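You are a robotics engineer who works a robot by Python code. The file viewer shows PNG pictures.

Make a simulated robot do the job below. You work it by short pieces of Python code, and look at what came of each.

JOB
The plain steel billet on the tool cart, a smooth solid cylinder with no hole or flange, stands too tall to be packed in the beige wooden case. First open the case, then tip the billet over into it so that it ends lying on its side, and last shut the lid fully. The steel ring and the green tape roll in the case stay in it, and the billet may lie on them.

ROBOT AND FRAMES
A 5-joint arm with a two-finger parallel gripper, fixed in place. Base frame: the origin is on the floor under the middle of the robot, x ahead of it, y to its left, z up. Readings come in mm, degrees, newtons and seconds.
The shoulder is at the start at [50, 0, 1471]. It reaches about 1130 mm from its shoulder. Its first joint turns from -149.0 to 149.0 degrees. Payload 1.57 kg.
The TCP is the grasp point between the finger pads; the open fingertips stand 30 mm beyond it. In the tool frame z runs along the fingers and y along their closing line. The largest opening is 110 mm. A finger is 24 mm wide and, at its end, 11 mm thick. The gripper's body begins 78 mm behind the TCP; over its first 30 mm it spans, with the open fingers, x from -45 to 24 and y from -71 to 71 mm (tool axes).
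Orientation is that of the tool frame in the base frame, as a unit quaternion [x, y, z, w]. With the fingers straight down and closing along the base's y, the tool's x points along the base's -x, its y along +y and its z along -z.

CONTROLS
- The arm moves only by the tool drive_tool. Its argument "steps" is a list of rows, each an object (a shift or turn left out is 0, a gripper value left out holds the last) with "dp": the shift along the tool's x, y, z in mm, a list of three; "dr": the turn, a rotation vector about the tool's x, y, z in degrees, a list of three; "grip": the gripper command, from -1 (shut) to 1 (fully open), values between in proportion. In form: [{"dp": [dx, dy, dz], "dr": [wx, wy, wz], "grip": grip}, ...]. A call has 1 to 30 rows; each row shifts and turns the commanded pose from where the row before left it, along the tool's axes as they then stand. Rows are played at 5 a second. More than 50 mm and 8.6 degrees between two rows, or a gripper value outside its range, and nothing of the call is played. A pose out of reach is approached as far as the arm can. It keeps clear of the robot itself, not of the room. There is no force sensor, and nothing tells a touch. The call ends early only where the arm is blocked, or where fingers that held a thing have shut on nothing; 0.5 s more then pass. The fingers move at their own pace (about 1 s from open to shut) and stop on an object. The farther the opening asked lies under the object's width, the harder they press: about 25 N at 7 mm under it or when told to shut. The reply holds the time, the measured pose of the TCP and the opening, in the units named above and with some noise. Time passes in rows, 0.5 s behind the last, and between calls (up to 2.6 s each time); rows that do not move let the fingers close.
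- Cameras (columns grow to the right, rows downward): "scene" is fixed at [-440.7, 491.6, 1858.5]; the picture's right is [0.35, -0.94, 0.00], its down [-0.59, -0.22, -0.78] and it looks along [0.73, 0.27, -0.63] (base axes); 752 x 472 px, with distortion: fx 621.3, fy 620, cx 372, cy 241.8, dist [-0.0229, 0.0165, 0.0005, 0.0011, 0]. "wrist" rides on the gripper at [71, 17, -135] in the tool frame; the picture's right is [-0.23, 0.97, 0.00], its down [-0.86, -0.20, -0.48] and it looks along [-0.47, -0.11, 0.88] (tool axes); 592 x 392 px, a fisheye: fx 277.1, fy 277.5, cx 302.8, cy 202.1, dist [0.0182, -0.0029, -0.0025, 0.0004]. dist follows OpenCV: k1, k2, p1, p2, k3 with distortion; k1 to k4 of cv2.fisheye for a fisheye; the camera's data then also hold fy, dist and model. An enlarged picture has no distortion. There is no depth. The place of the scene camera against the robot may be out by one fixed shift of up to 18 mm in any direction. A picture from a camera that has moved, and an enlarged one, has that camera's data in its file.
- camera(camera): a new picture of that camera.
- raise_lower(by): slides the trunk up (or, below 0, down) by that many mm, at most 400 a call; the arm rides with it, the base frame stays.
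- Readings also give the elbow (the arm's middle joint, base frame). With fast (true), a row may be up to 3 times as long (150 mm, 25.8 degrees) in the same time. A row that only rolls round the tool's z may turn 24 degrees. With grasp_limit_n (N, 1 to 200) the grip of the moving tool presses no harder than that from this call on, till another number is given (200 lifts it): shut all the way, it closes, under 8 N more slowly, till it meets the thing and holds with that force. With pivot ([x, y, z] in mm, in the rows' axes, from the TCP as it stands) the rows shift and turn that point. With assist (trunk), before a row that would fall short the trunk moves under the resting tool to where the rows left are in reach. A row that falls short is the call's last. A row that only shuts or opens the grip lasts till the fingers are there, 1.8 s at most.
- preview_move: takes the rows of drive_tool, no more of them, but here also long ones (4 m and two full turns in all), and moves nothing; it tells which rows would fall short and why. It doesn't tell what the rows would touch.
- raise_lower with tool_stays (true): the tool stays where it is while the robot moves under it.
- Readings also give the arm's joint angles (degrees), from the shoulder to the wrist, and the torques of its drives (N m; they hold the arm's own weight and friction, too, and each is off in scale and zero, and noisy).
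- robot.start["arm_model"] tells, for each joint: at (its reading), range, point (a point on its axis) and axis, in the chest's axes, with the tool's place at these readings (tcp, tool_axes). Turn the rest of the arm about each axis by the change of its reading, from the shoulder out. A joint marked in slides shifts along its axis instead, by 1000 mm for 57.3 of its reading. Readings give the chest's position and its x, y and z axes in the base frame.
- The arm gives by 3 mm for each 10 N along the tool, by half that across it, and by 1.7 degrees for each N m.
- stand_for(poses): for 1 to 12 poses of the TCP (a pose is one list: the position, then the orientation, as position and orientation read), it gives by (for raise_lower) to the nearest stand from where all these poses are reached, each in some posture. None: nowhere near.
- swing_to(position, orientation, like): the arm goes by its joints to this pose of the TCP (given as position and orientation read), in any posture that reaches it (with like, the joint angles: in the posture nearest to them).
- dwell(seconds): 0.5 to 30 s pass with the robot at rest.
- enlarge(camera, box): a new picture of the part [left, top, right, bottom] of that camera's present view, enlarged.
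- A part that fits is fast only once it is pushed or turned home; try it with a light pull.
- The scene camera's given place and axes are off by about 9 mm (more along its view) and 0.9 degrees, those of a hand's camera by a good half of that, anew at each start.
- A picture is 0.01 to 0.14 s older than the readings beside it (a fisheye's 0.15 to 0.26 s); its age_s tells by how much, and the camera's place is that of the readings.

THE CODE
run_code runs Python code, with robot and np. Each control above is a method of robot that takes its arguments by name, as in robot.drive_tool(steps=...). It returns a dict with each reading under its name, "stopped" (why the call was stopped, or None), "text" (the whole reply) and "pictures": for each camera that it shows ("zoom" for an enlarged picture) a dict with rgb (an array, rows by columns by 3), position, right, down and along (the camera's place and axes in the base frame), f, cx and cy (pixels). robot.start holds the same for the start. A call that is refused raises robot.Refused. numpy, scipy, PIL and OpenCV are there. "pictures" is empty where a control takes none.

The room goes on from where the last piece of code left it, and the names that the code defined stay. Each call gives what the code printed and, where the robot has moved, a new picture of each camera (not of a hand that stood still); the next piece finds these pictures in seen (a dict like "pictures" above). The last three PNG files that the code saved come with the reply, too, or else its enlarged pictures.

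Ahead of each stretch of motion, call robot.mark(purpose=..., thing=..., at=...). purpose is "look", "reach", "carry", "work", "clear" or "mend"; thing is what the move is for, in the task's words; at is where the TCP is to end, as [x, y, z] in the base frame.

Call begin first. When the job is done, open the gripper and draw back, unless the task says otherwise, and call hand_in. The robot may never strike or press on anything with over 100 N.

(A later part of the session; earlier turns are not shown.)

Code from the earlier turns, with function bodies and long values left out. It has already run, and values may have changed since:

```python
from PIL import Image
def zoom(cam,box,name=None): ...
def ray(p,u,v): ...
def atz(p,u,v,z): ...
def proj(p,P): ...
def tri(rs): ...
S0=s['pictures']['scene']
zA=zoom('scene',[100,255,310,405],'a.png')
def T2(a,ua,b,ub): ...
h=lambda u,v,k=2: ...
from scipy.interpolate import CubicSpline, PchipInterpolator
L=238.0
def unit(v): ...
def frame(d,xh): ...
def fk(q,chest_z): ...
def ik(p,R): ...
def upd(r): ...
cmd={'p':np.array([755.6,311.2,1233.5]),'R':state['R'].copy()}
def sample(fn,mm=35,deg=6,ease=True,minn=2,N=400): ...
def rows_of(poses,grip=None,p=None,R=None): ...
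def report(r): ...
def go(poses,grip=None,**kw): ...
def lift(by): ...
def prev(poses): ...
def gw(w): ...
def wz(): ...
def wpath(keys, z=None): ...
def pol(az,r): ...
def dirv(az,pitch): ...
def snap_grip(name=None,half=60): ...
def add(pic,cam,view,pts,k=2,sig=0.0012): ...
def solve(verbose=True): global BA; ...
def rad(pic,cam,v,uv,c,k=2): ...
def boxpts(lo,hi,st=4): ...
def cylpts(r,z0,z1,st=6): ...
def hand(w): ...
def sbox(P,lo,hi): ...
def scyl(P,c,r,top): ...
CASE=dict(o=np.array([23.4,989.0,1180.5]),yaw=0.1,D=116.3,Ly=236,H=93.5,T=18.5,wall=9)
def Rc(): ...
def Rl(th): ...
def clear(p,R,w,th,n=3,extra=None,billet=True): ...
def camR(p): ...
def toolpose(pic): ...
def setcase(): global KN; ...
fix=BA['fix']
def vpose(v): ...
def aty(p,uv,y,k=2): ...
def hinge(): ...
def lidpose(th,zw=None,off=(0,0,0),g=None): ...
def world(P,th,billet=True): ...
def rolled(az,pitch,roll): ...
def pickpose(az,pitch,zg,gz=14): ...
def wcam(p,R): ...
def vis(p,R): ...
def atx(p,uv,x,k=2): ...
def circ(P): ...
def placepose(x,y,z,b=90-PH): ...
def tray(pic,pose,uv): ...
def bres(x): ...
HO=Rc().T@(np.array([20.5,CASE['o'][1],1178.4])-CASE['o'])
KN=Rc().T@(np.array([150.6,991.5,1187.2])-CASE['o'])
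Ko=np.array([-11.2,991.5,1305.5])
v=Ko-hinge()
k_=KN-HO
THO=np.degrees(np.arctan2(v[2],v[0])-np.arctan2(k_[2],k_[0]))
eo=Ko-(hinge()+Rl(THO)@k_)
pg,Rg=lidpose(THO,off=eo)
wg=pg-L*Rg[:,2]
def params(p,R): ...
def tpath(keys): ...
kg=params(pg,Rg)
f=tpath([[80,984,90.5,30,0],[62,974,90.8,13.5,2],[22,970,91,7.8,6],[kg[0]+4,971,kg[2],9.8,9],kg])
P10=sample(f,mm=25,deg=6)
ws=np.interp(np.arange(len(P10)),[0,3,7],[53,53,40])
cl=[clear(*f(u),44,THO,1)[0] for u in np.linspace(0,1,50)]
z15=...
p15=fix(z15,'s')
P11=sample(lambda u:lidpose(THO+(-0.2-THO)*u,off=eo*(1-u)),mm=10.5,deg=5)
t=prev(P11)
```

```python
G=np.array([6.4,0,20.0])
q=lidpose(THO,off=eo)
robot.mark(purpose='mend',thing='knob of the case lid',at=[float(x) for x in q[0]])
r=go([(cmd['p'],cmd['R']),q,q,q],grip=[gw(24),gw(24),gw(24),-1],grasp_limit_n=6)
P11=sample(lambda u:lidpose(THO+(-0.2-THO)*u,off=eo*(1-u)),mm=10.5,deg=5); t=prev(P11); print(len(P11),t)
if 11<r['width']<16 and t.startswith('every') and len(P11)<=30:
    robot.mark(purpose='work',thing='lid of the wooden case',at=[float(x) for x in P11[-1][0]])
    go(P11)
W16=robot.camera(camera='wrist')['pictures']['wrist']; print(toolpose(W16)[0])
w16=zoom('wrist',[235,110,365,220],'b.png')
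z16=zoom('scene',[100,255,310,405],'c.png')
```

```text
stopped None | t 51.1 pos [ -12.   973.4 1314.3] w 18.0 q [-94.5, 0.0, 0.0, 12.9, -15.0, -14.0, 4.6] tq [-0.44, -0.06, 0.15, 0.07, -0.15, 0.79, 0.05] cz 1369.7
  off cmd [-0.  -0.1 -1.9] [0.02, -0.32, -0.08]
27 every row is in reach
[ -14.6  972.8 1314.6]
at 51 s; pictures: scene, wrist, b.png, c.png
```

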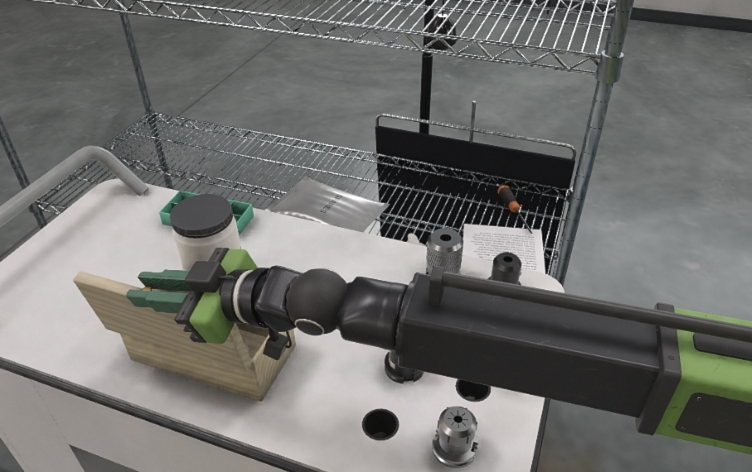

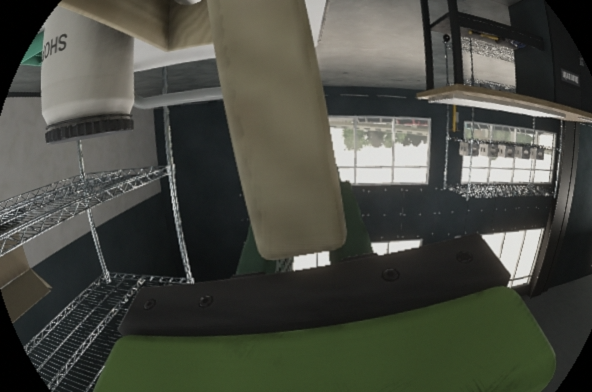

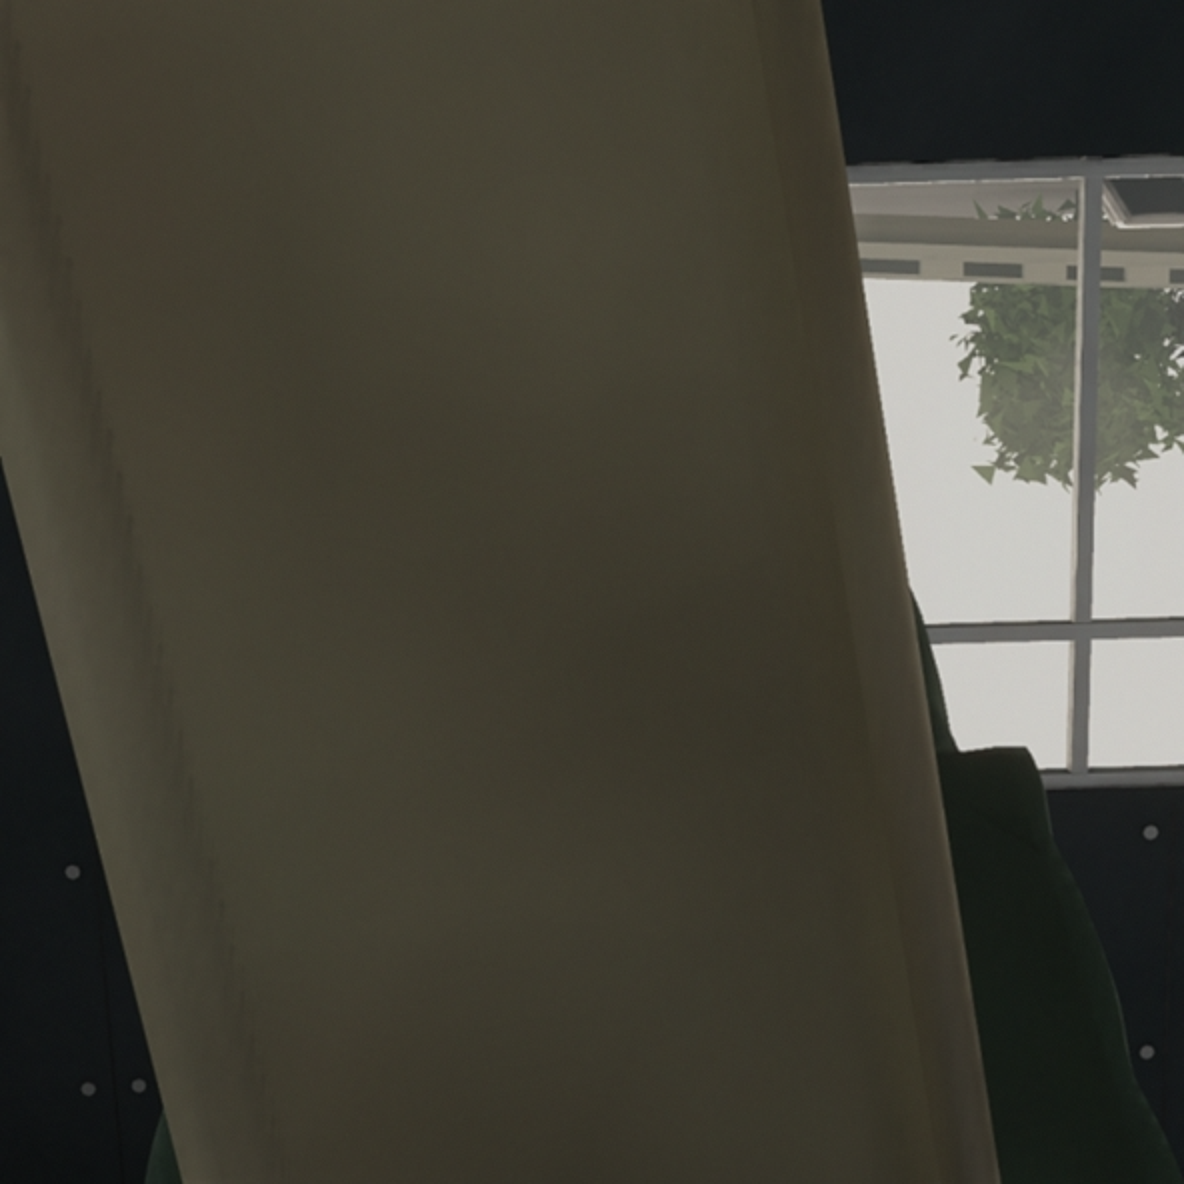

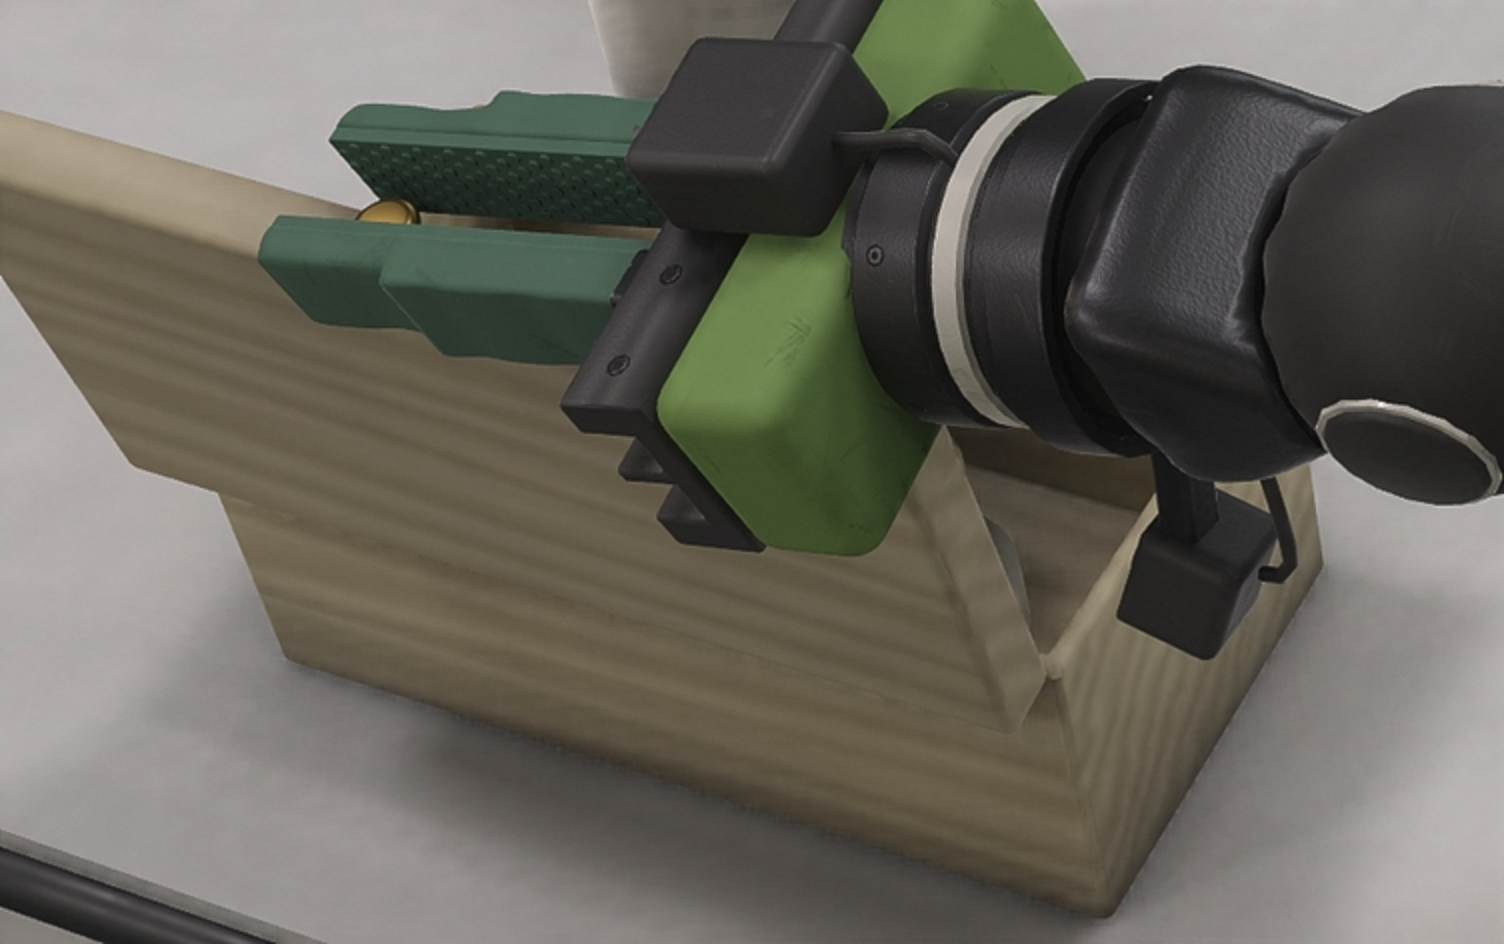

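```python
w17=zoom('wrist',[215,150,375,290],'b.png')
z17=zoom('scene',[120,265,200,320],'c.png')
for nm,q_,cz in [('end of opening',[-94.5,0,0,12.9,-15.9,-13.6,6.8],1368.8),('released',[-94.5,0,0,12.9,-15.8,-14.6,7.1],1368.8),('try1',[-94.4,0,0,12.9,-13.3,-14.3,3.3],1369.7),('try2',[-94.5,0,0,12.9,-15.0,-14.0,4.6],1369.7)]:
    p,R=fk(q_,cz); print(nm,p,p+R@[12,0,30])
```

```text
end of opening [ -11.4  974.5 1315.2] [  -9.7 1001.1 1296.9]
released [ -10.3  973.6 1311.3] [  -8.6  999.8 1292.5]
try1 [ -11.4  973.8 1312.7] [  -9.7 1000.1 1294. ]
try2 [ -11.8  974.1 1314.3] [  -9.9 1000.5 1295.8]
at 51 s; pictures: b.png, c.png
```

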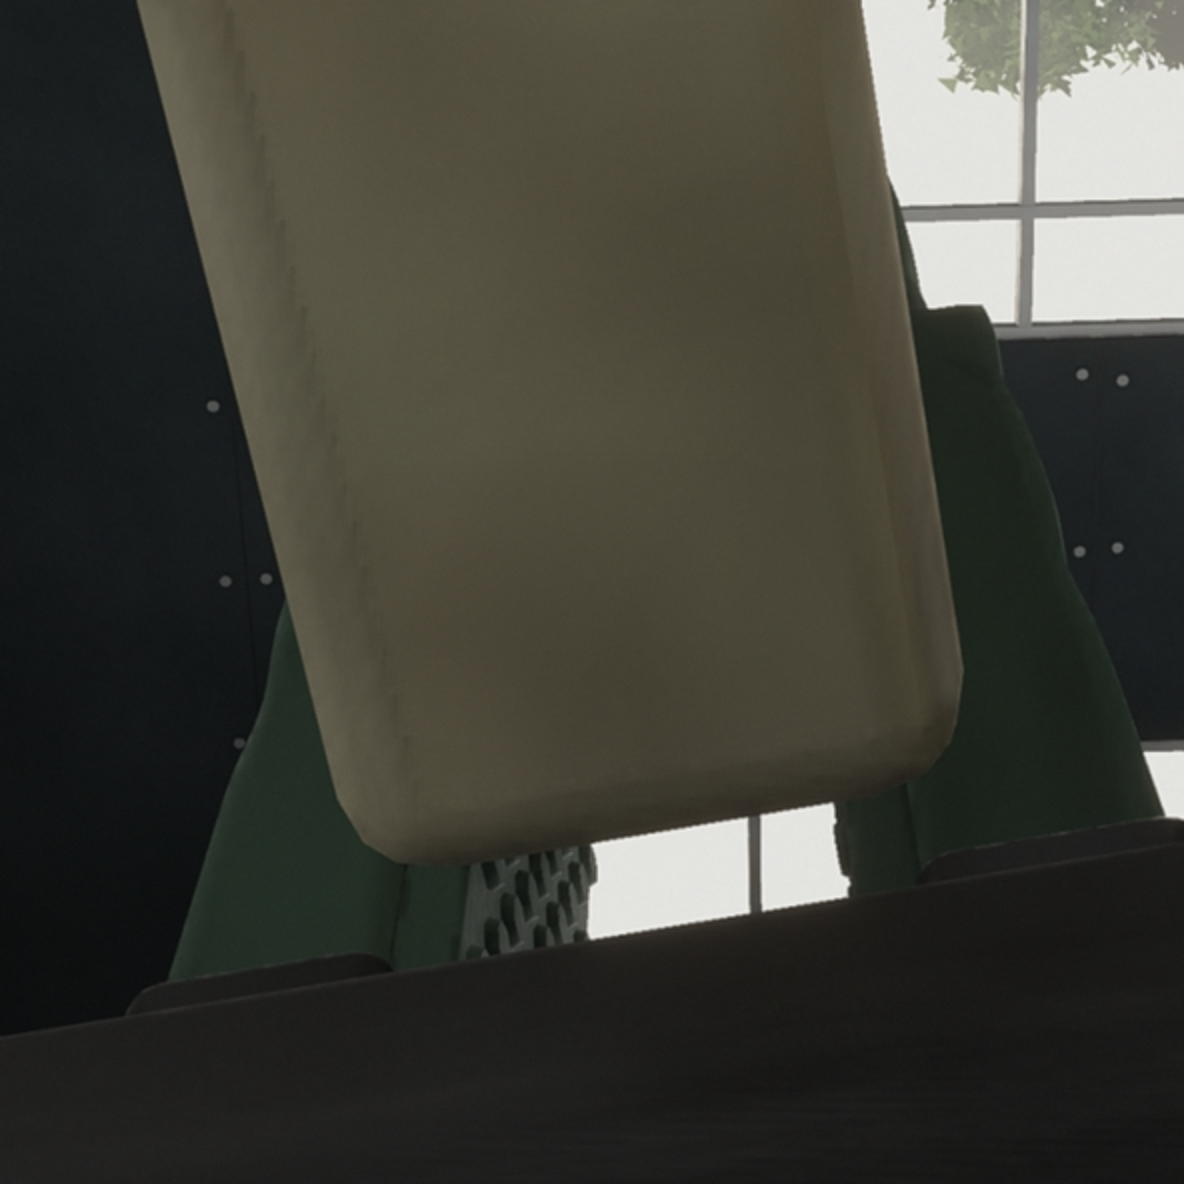

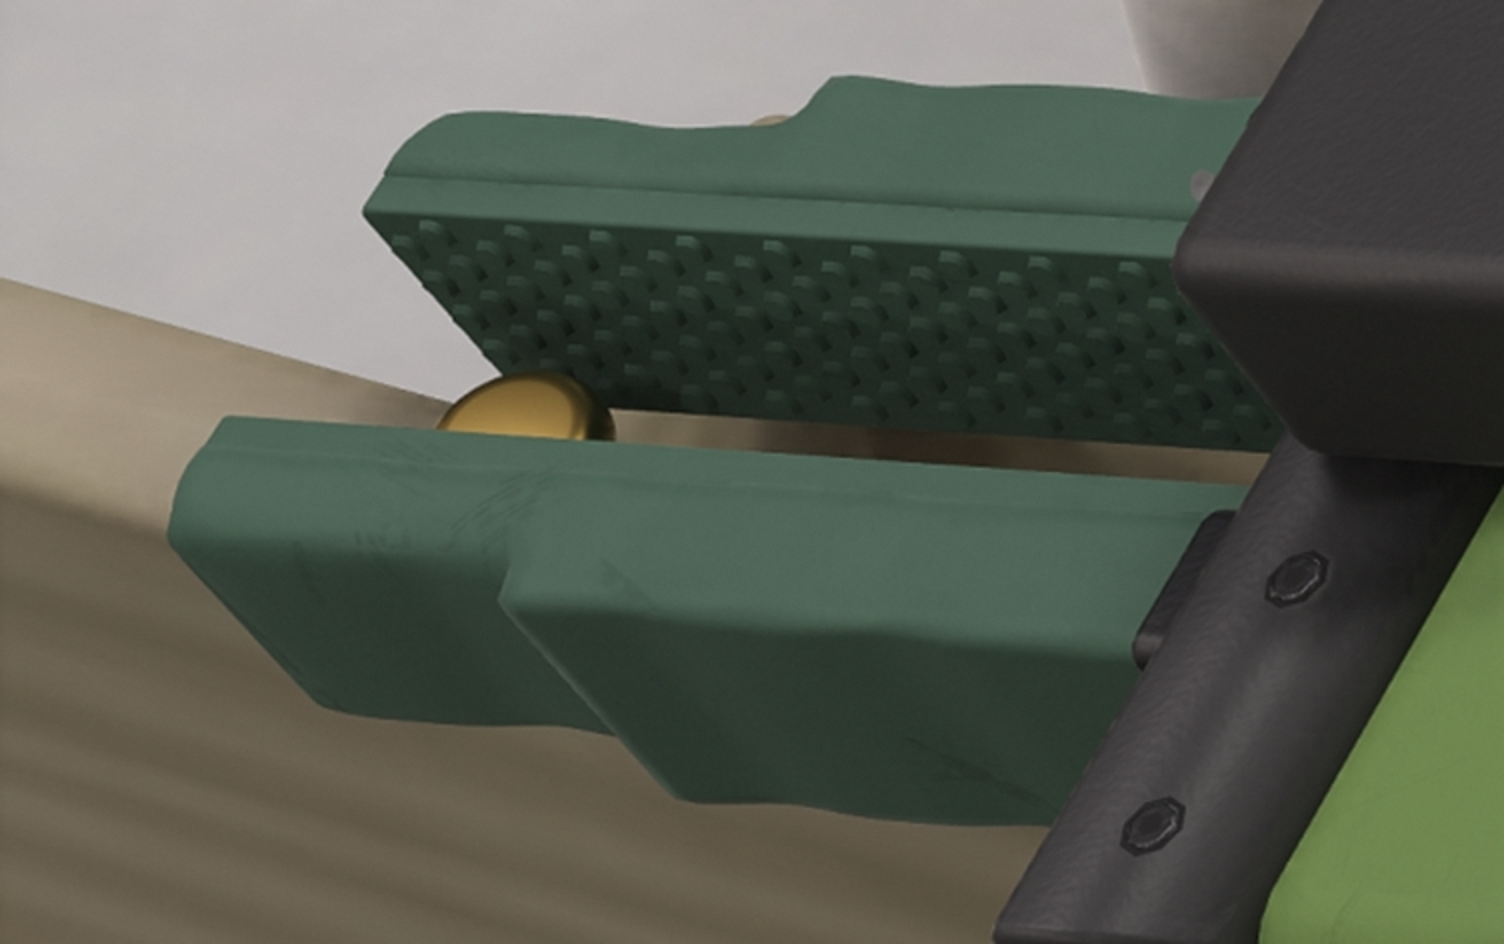

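```python
G=np.array([8.2,0,21.5]); G1=np.array([6.0,0,21.5])
q=lidpose(THO,off=eo)
robot.mark(purpose='mend',thing='knob of the case lid',at=[float(x) for x in q[0]])
r=go([(cmd['p'],cmd['R']),q,q,q],grip=[gw(23),gw(23),gw(23),-1],grasp_limit_n=6)
P11=sample(lambda u:lidpose(THO+(0.4-THO)*u,off=eo*(1-u),g=G+(G1-G)*u),mm=10.5,deg=5); t=prev(P11); print(len(P11),t)
if 11<r['width']<16 and t.startswith('every') and len(P11)<=30:
    robot.mark(purpose='work',thing='lid of the wooden case',at=[float(x) for x in P11[-1][0]])
    go(P11)
W18=robot.camera(camera='wrist')['pictures']['wrist']; print(toolpose(W18)[0])
w18=zoom('wrist',[235,110,365,220],'b.png')
z18=zoom('scene',[100,255,310,405],'c.png')
```

```text
stopped None | t 53.1 pos [ -11.8  972.8 1315.1] w 13.6 q [-94.4, 0.0, 0.0, 12.8, -12.8, -13.4, 2.4] tq [-0.43, -0.07, 0.12, 0.44, -0.11, 0.79, 0.05] cz 1369.7
  off cmd [ 0.5  0.5 -3.1] [-0.13, -0.43, 0.19]
27 every row is in reach
stopped None | t 58.9 pos [ 160.4  977.2 1202.4] w 13.6 q [-79.5, 0.0, 0.0, 17.7, 22.4, -49.9, 66.9] tq [0.96, -0.09, 0.12, 0.38, -0.22, 0.15, 0.03] cz 1369.8
  off cmd [ 0.3 -0.3 -0.2] [0.13, 0.08, -0.12]
[ 162.7  977.  1204.1]
at 59 s; pictures: scene, wrist, b.png, c.png
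```

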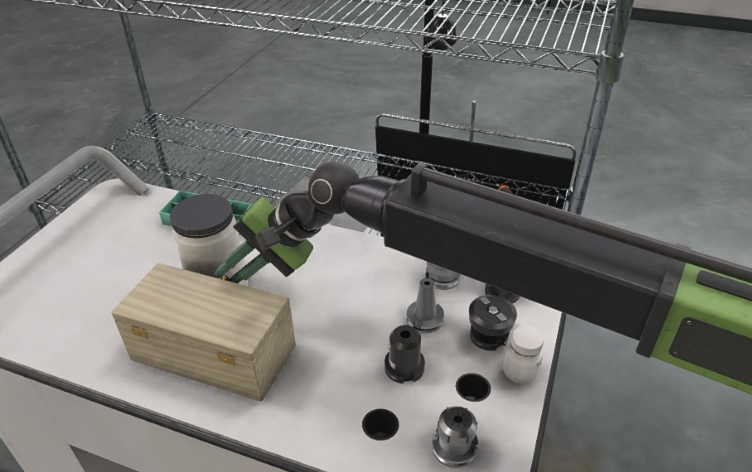

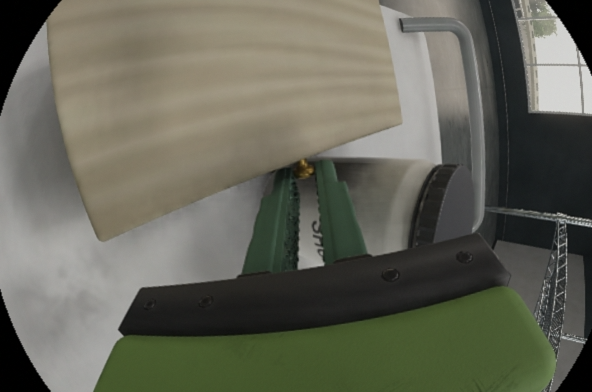

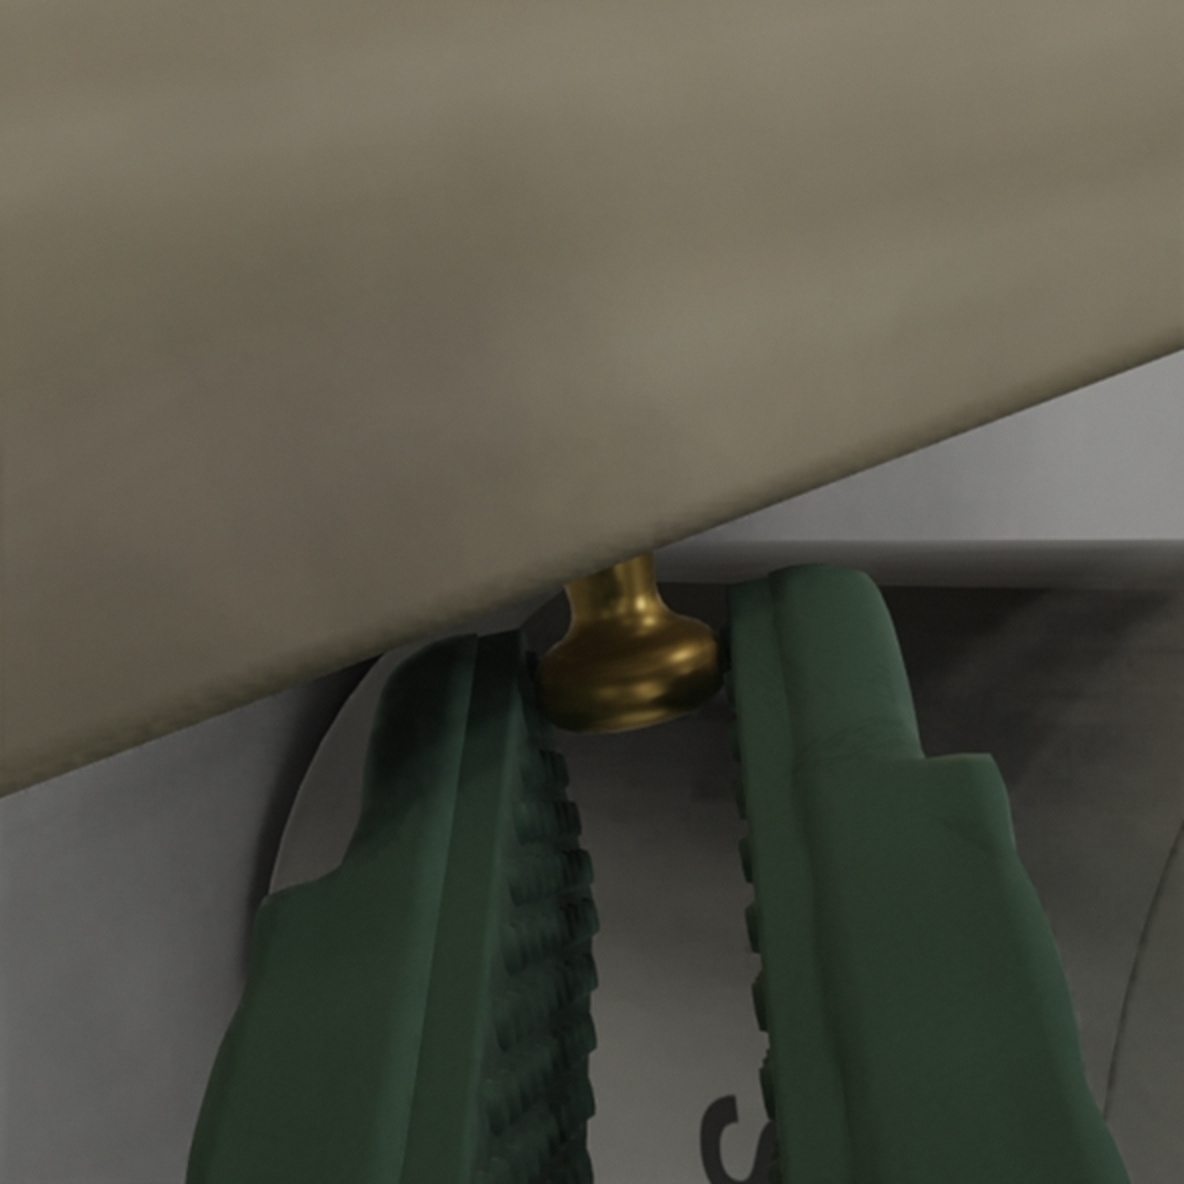

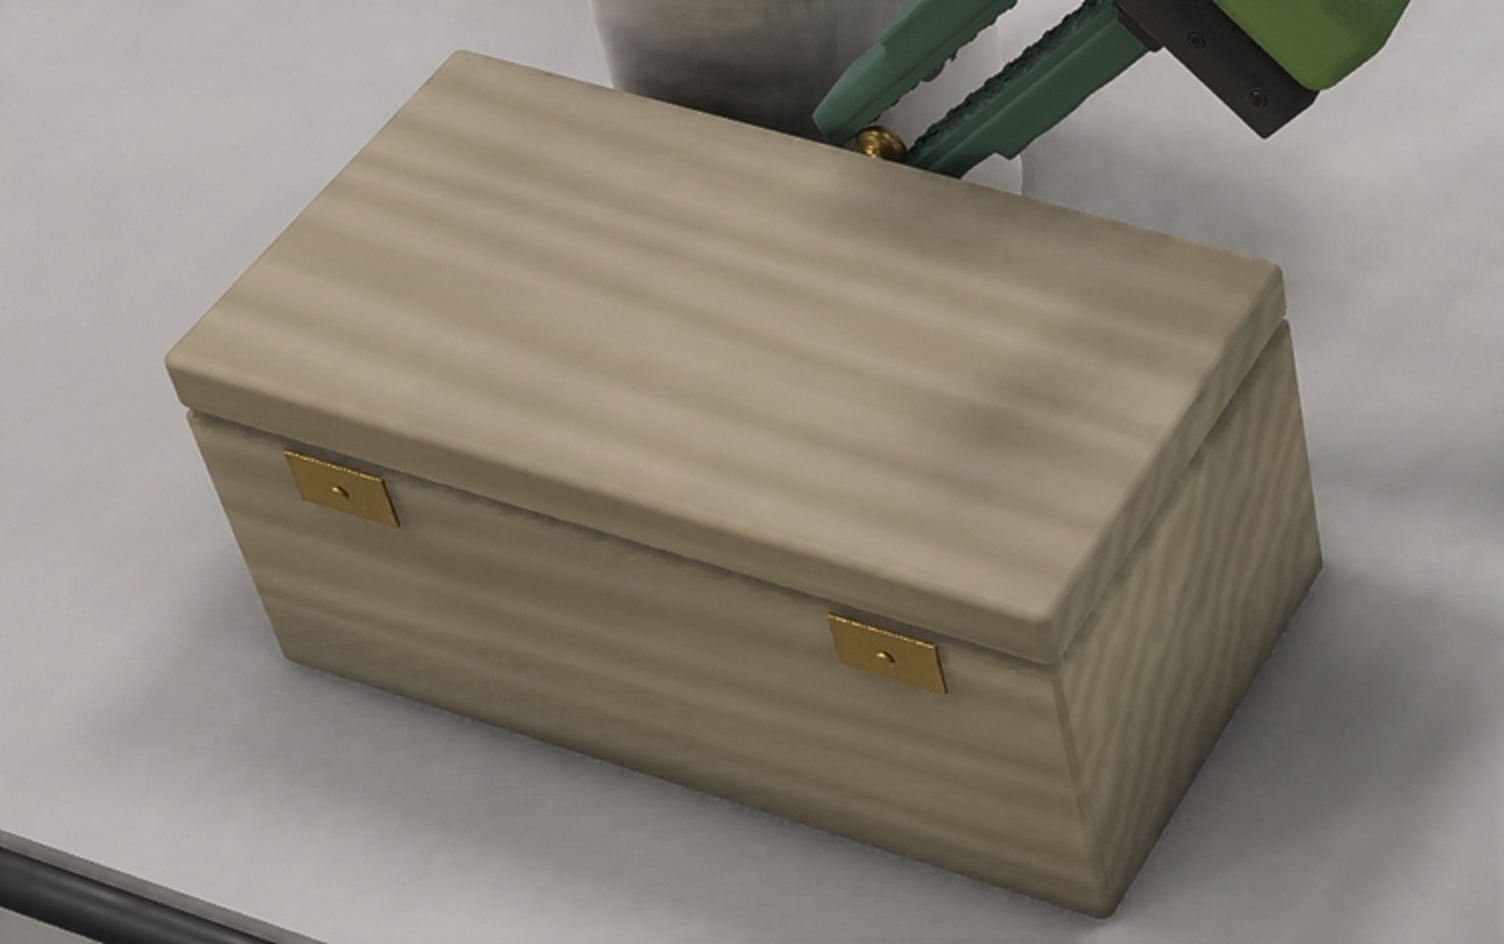

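```python
k0=params(cmd['p'],cmd['R']); print(k0)
f=tpath([[k0[0]+8,k0[1]-26,k0[2]-1,37,k0[4]],[205,875,k0[2]-3,23,k0[4]],[240,800,k0[2]-5,15,k0[4]]])
P12=[(cmd['p'],cmd['R'])]+sample(f,mm=28,deg=6)
ws=np.interp(np.arange(len(P12)),[0,3,len(P12)-2],[28,28,110])
cl=[clear(p,R,w,0,1)[0] for (p,R),w in zip(P12,ws)]; t=prev(P12); print(cl,t)
if t.startswith('every') and min(cl)[0]>0.5:
    robot.mark(purpose='clear',thing='lid of the wooden case',at=[float(x) for x in P12[-1][0]])
    go(P12,grip=[min(1,gw(w)) for w in ws])
z19=zoom('scene',[100,255,310,405],'c.png')
Sn=robot.camera(camera='scene')['pictures']['scene']
Image.fromarray(np.vstack([S0['rgb'],Sn['rgb']])).save('a.png')
Image.fromarray(np.hstack([z['rgb'][110:200,590:670] for z in (zA,z19)])).resize((1280,720),Image.BICUBIC).save('b.png')
```

```text
[np.float64(160.0634098176658), np.float64(977.4994568091715), np.float64(103.77977371532823), np.float64(45.12054046824753), np.float64(99.42282773052779)]
[(2.9, 'fp', 'lid'), (3.9, 'fm', 'front'), (5.9, 'fm', 'lid'), (10.2, 'fm', 'lid'), (16.8, 'fm', 'lid'), (26.7, 'fm', 'lid'), (37.5, 'fm', 'lid'), (48.2, 'fm', 'lid'), (58.6, 'fm', 'lid'), (72.4, 'fm', 'lid'), (89.5, 'fm', 'lid'), (88.4, 'fm', 'cone'), (87.9, 'fm', 'cone')] every row is in reach
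stopped None | t 62.4 pos [ 239.8  799.2 1308.8] w 109.6 q [-68.5, 0.0, 0.0, 5.5, 61.3, -33.8, 33.7] tq [0.26, -0.1, 0.12, -0.25, 0.61, 0.29, 0.01] cz 1372.1
  off cmd [-0.2 -0.8 -0.9] [-0.44, -0.22, 0.24]
at 62 s; pictures: scene, wrist, c.png, a.png, b.png
```

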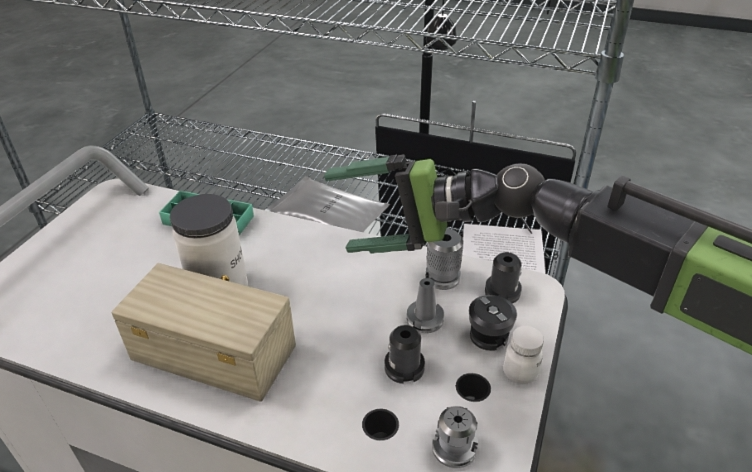

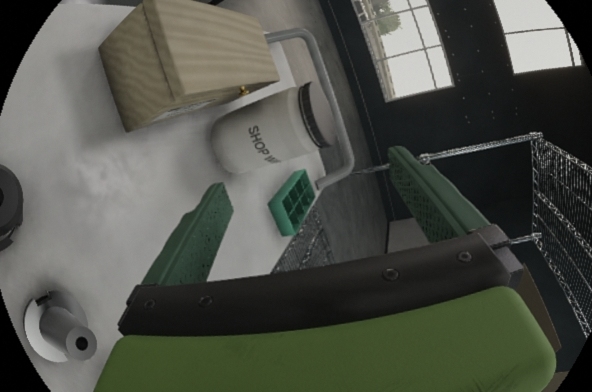

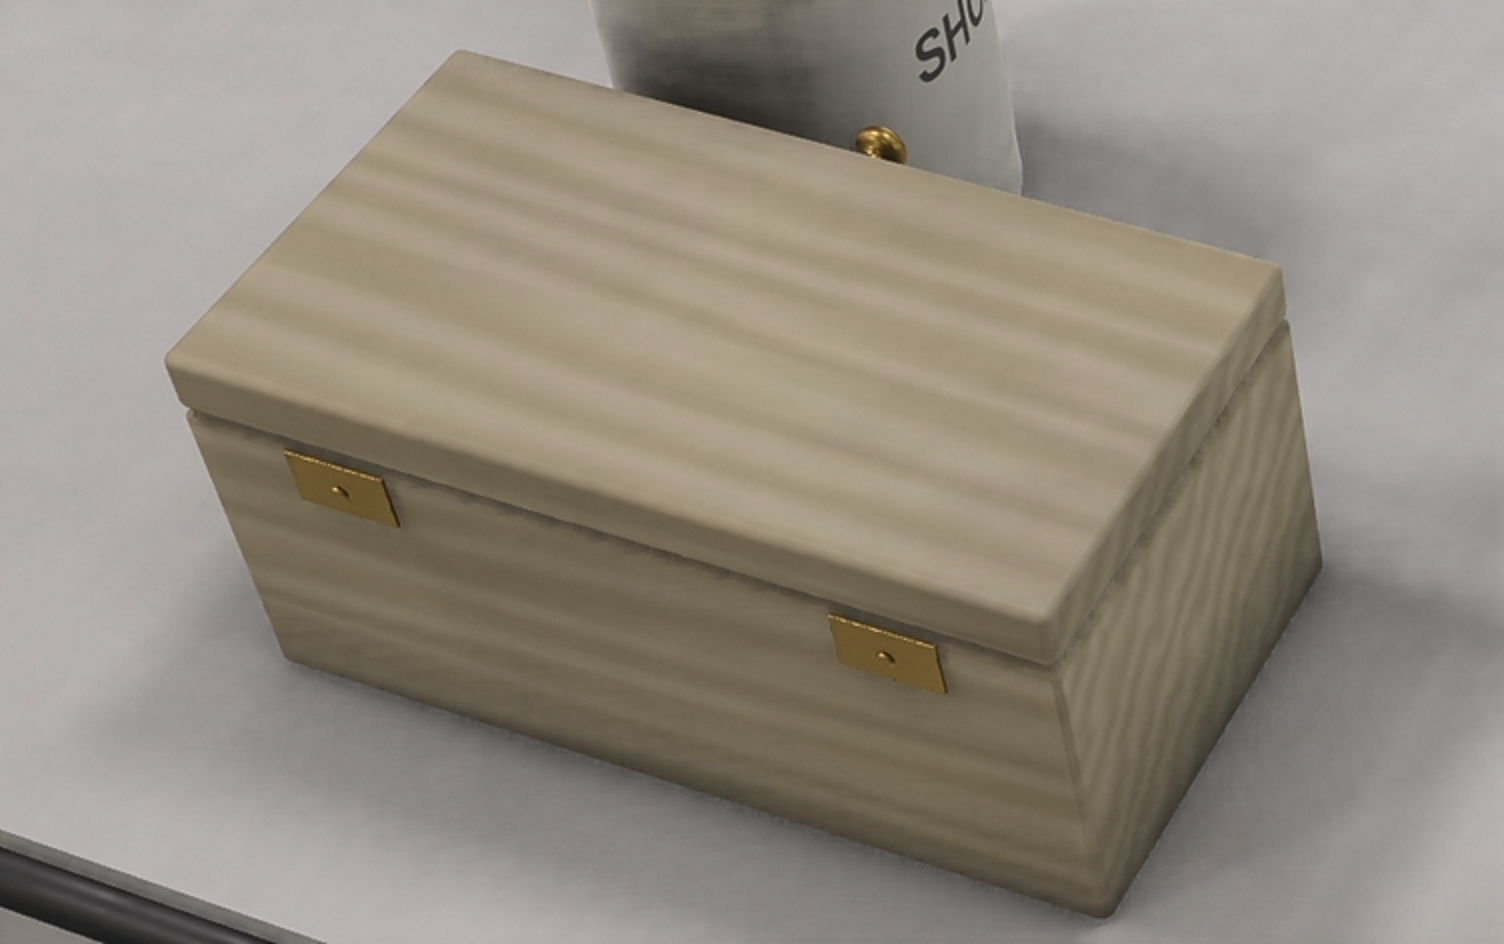

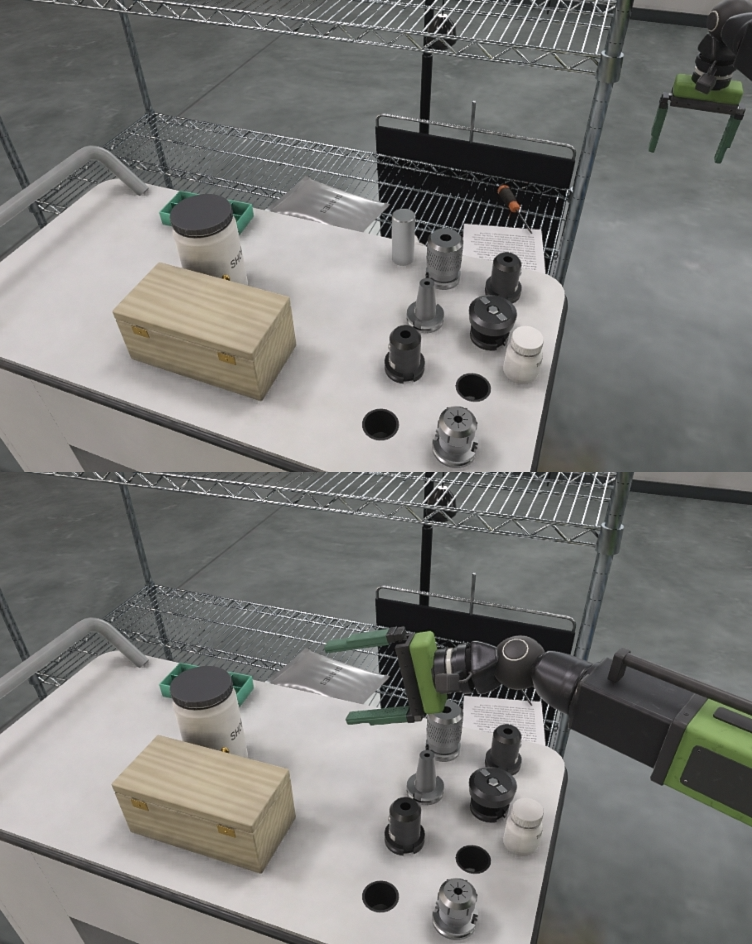

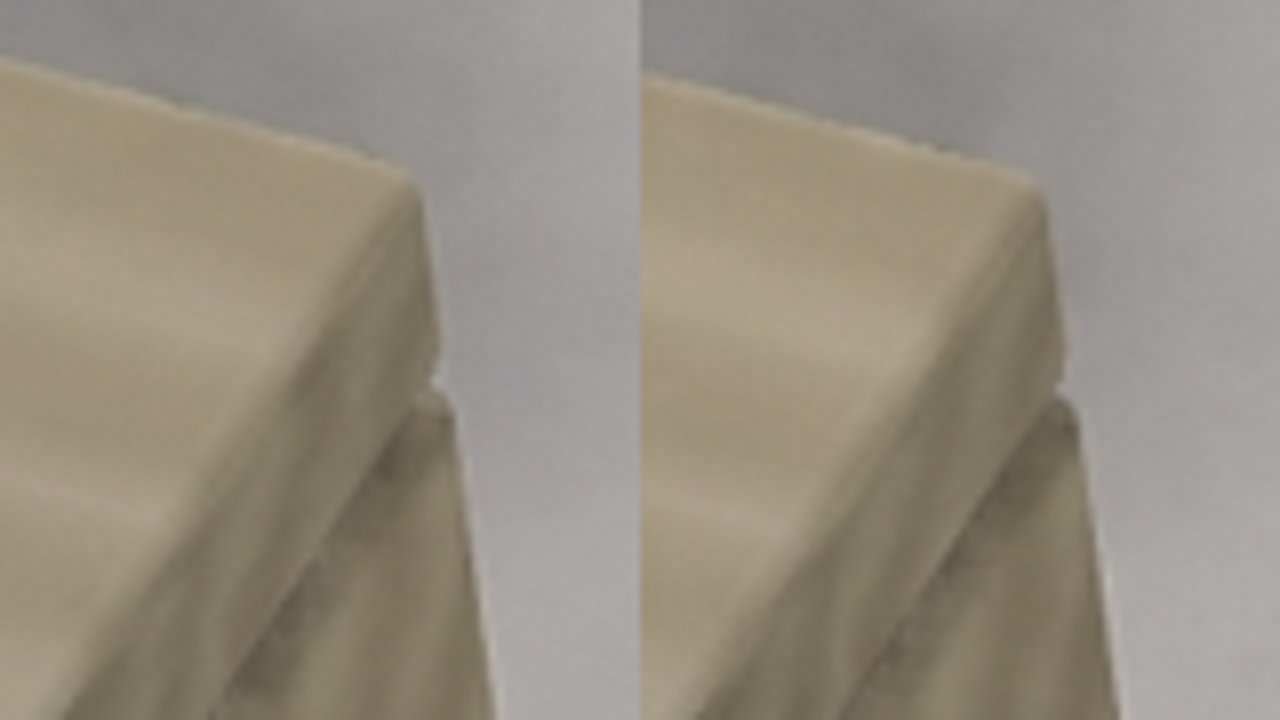

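Request:
hand_in()

```text
Handed in.
```

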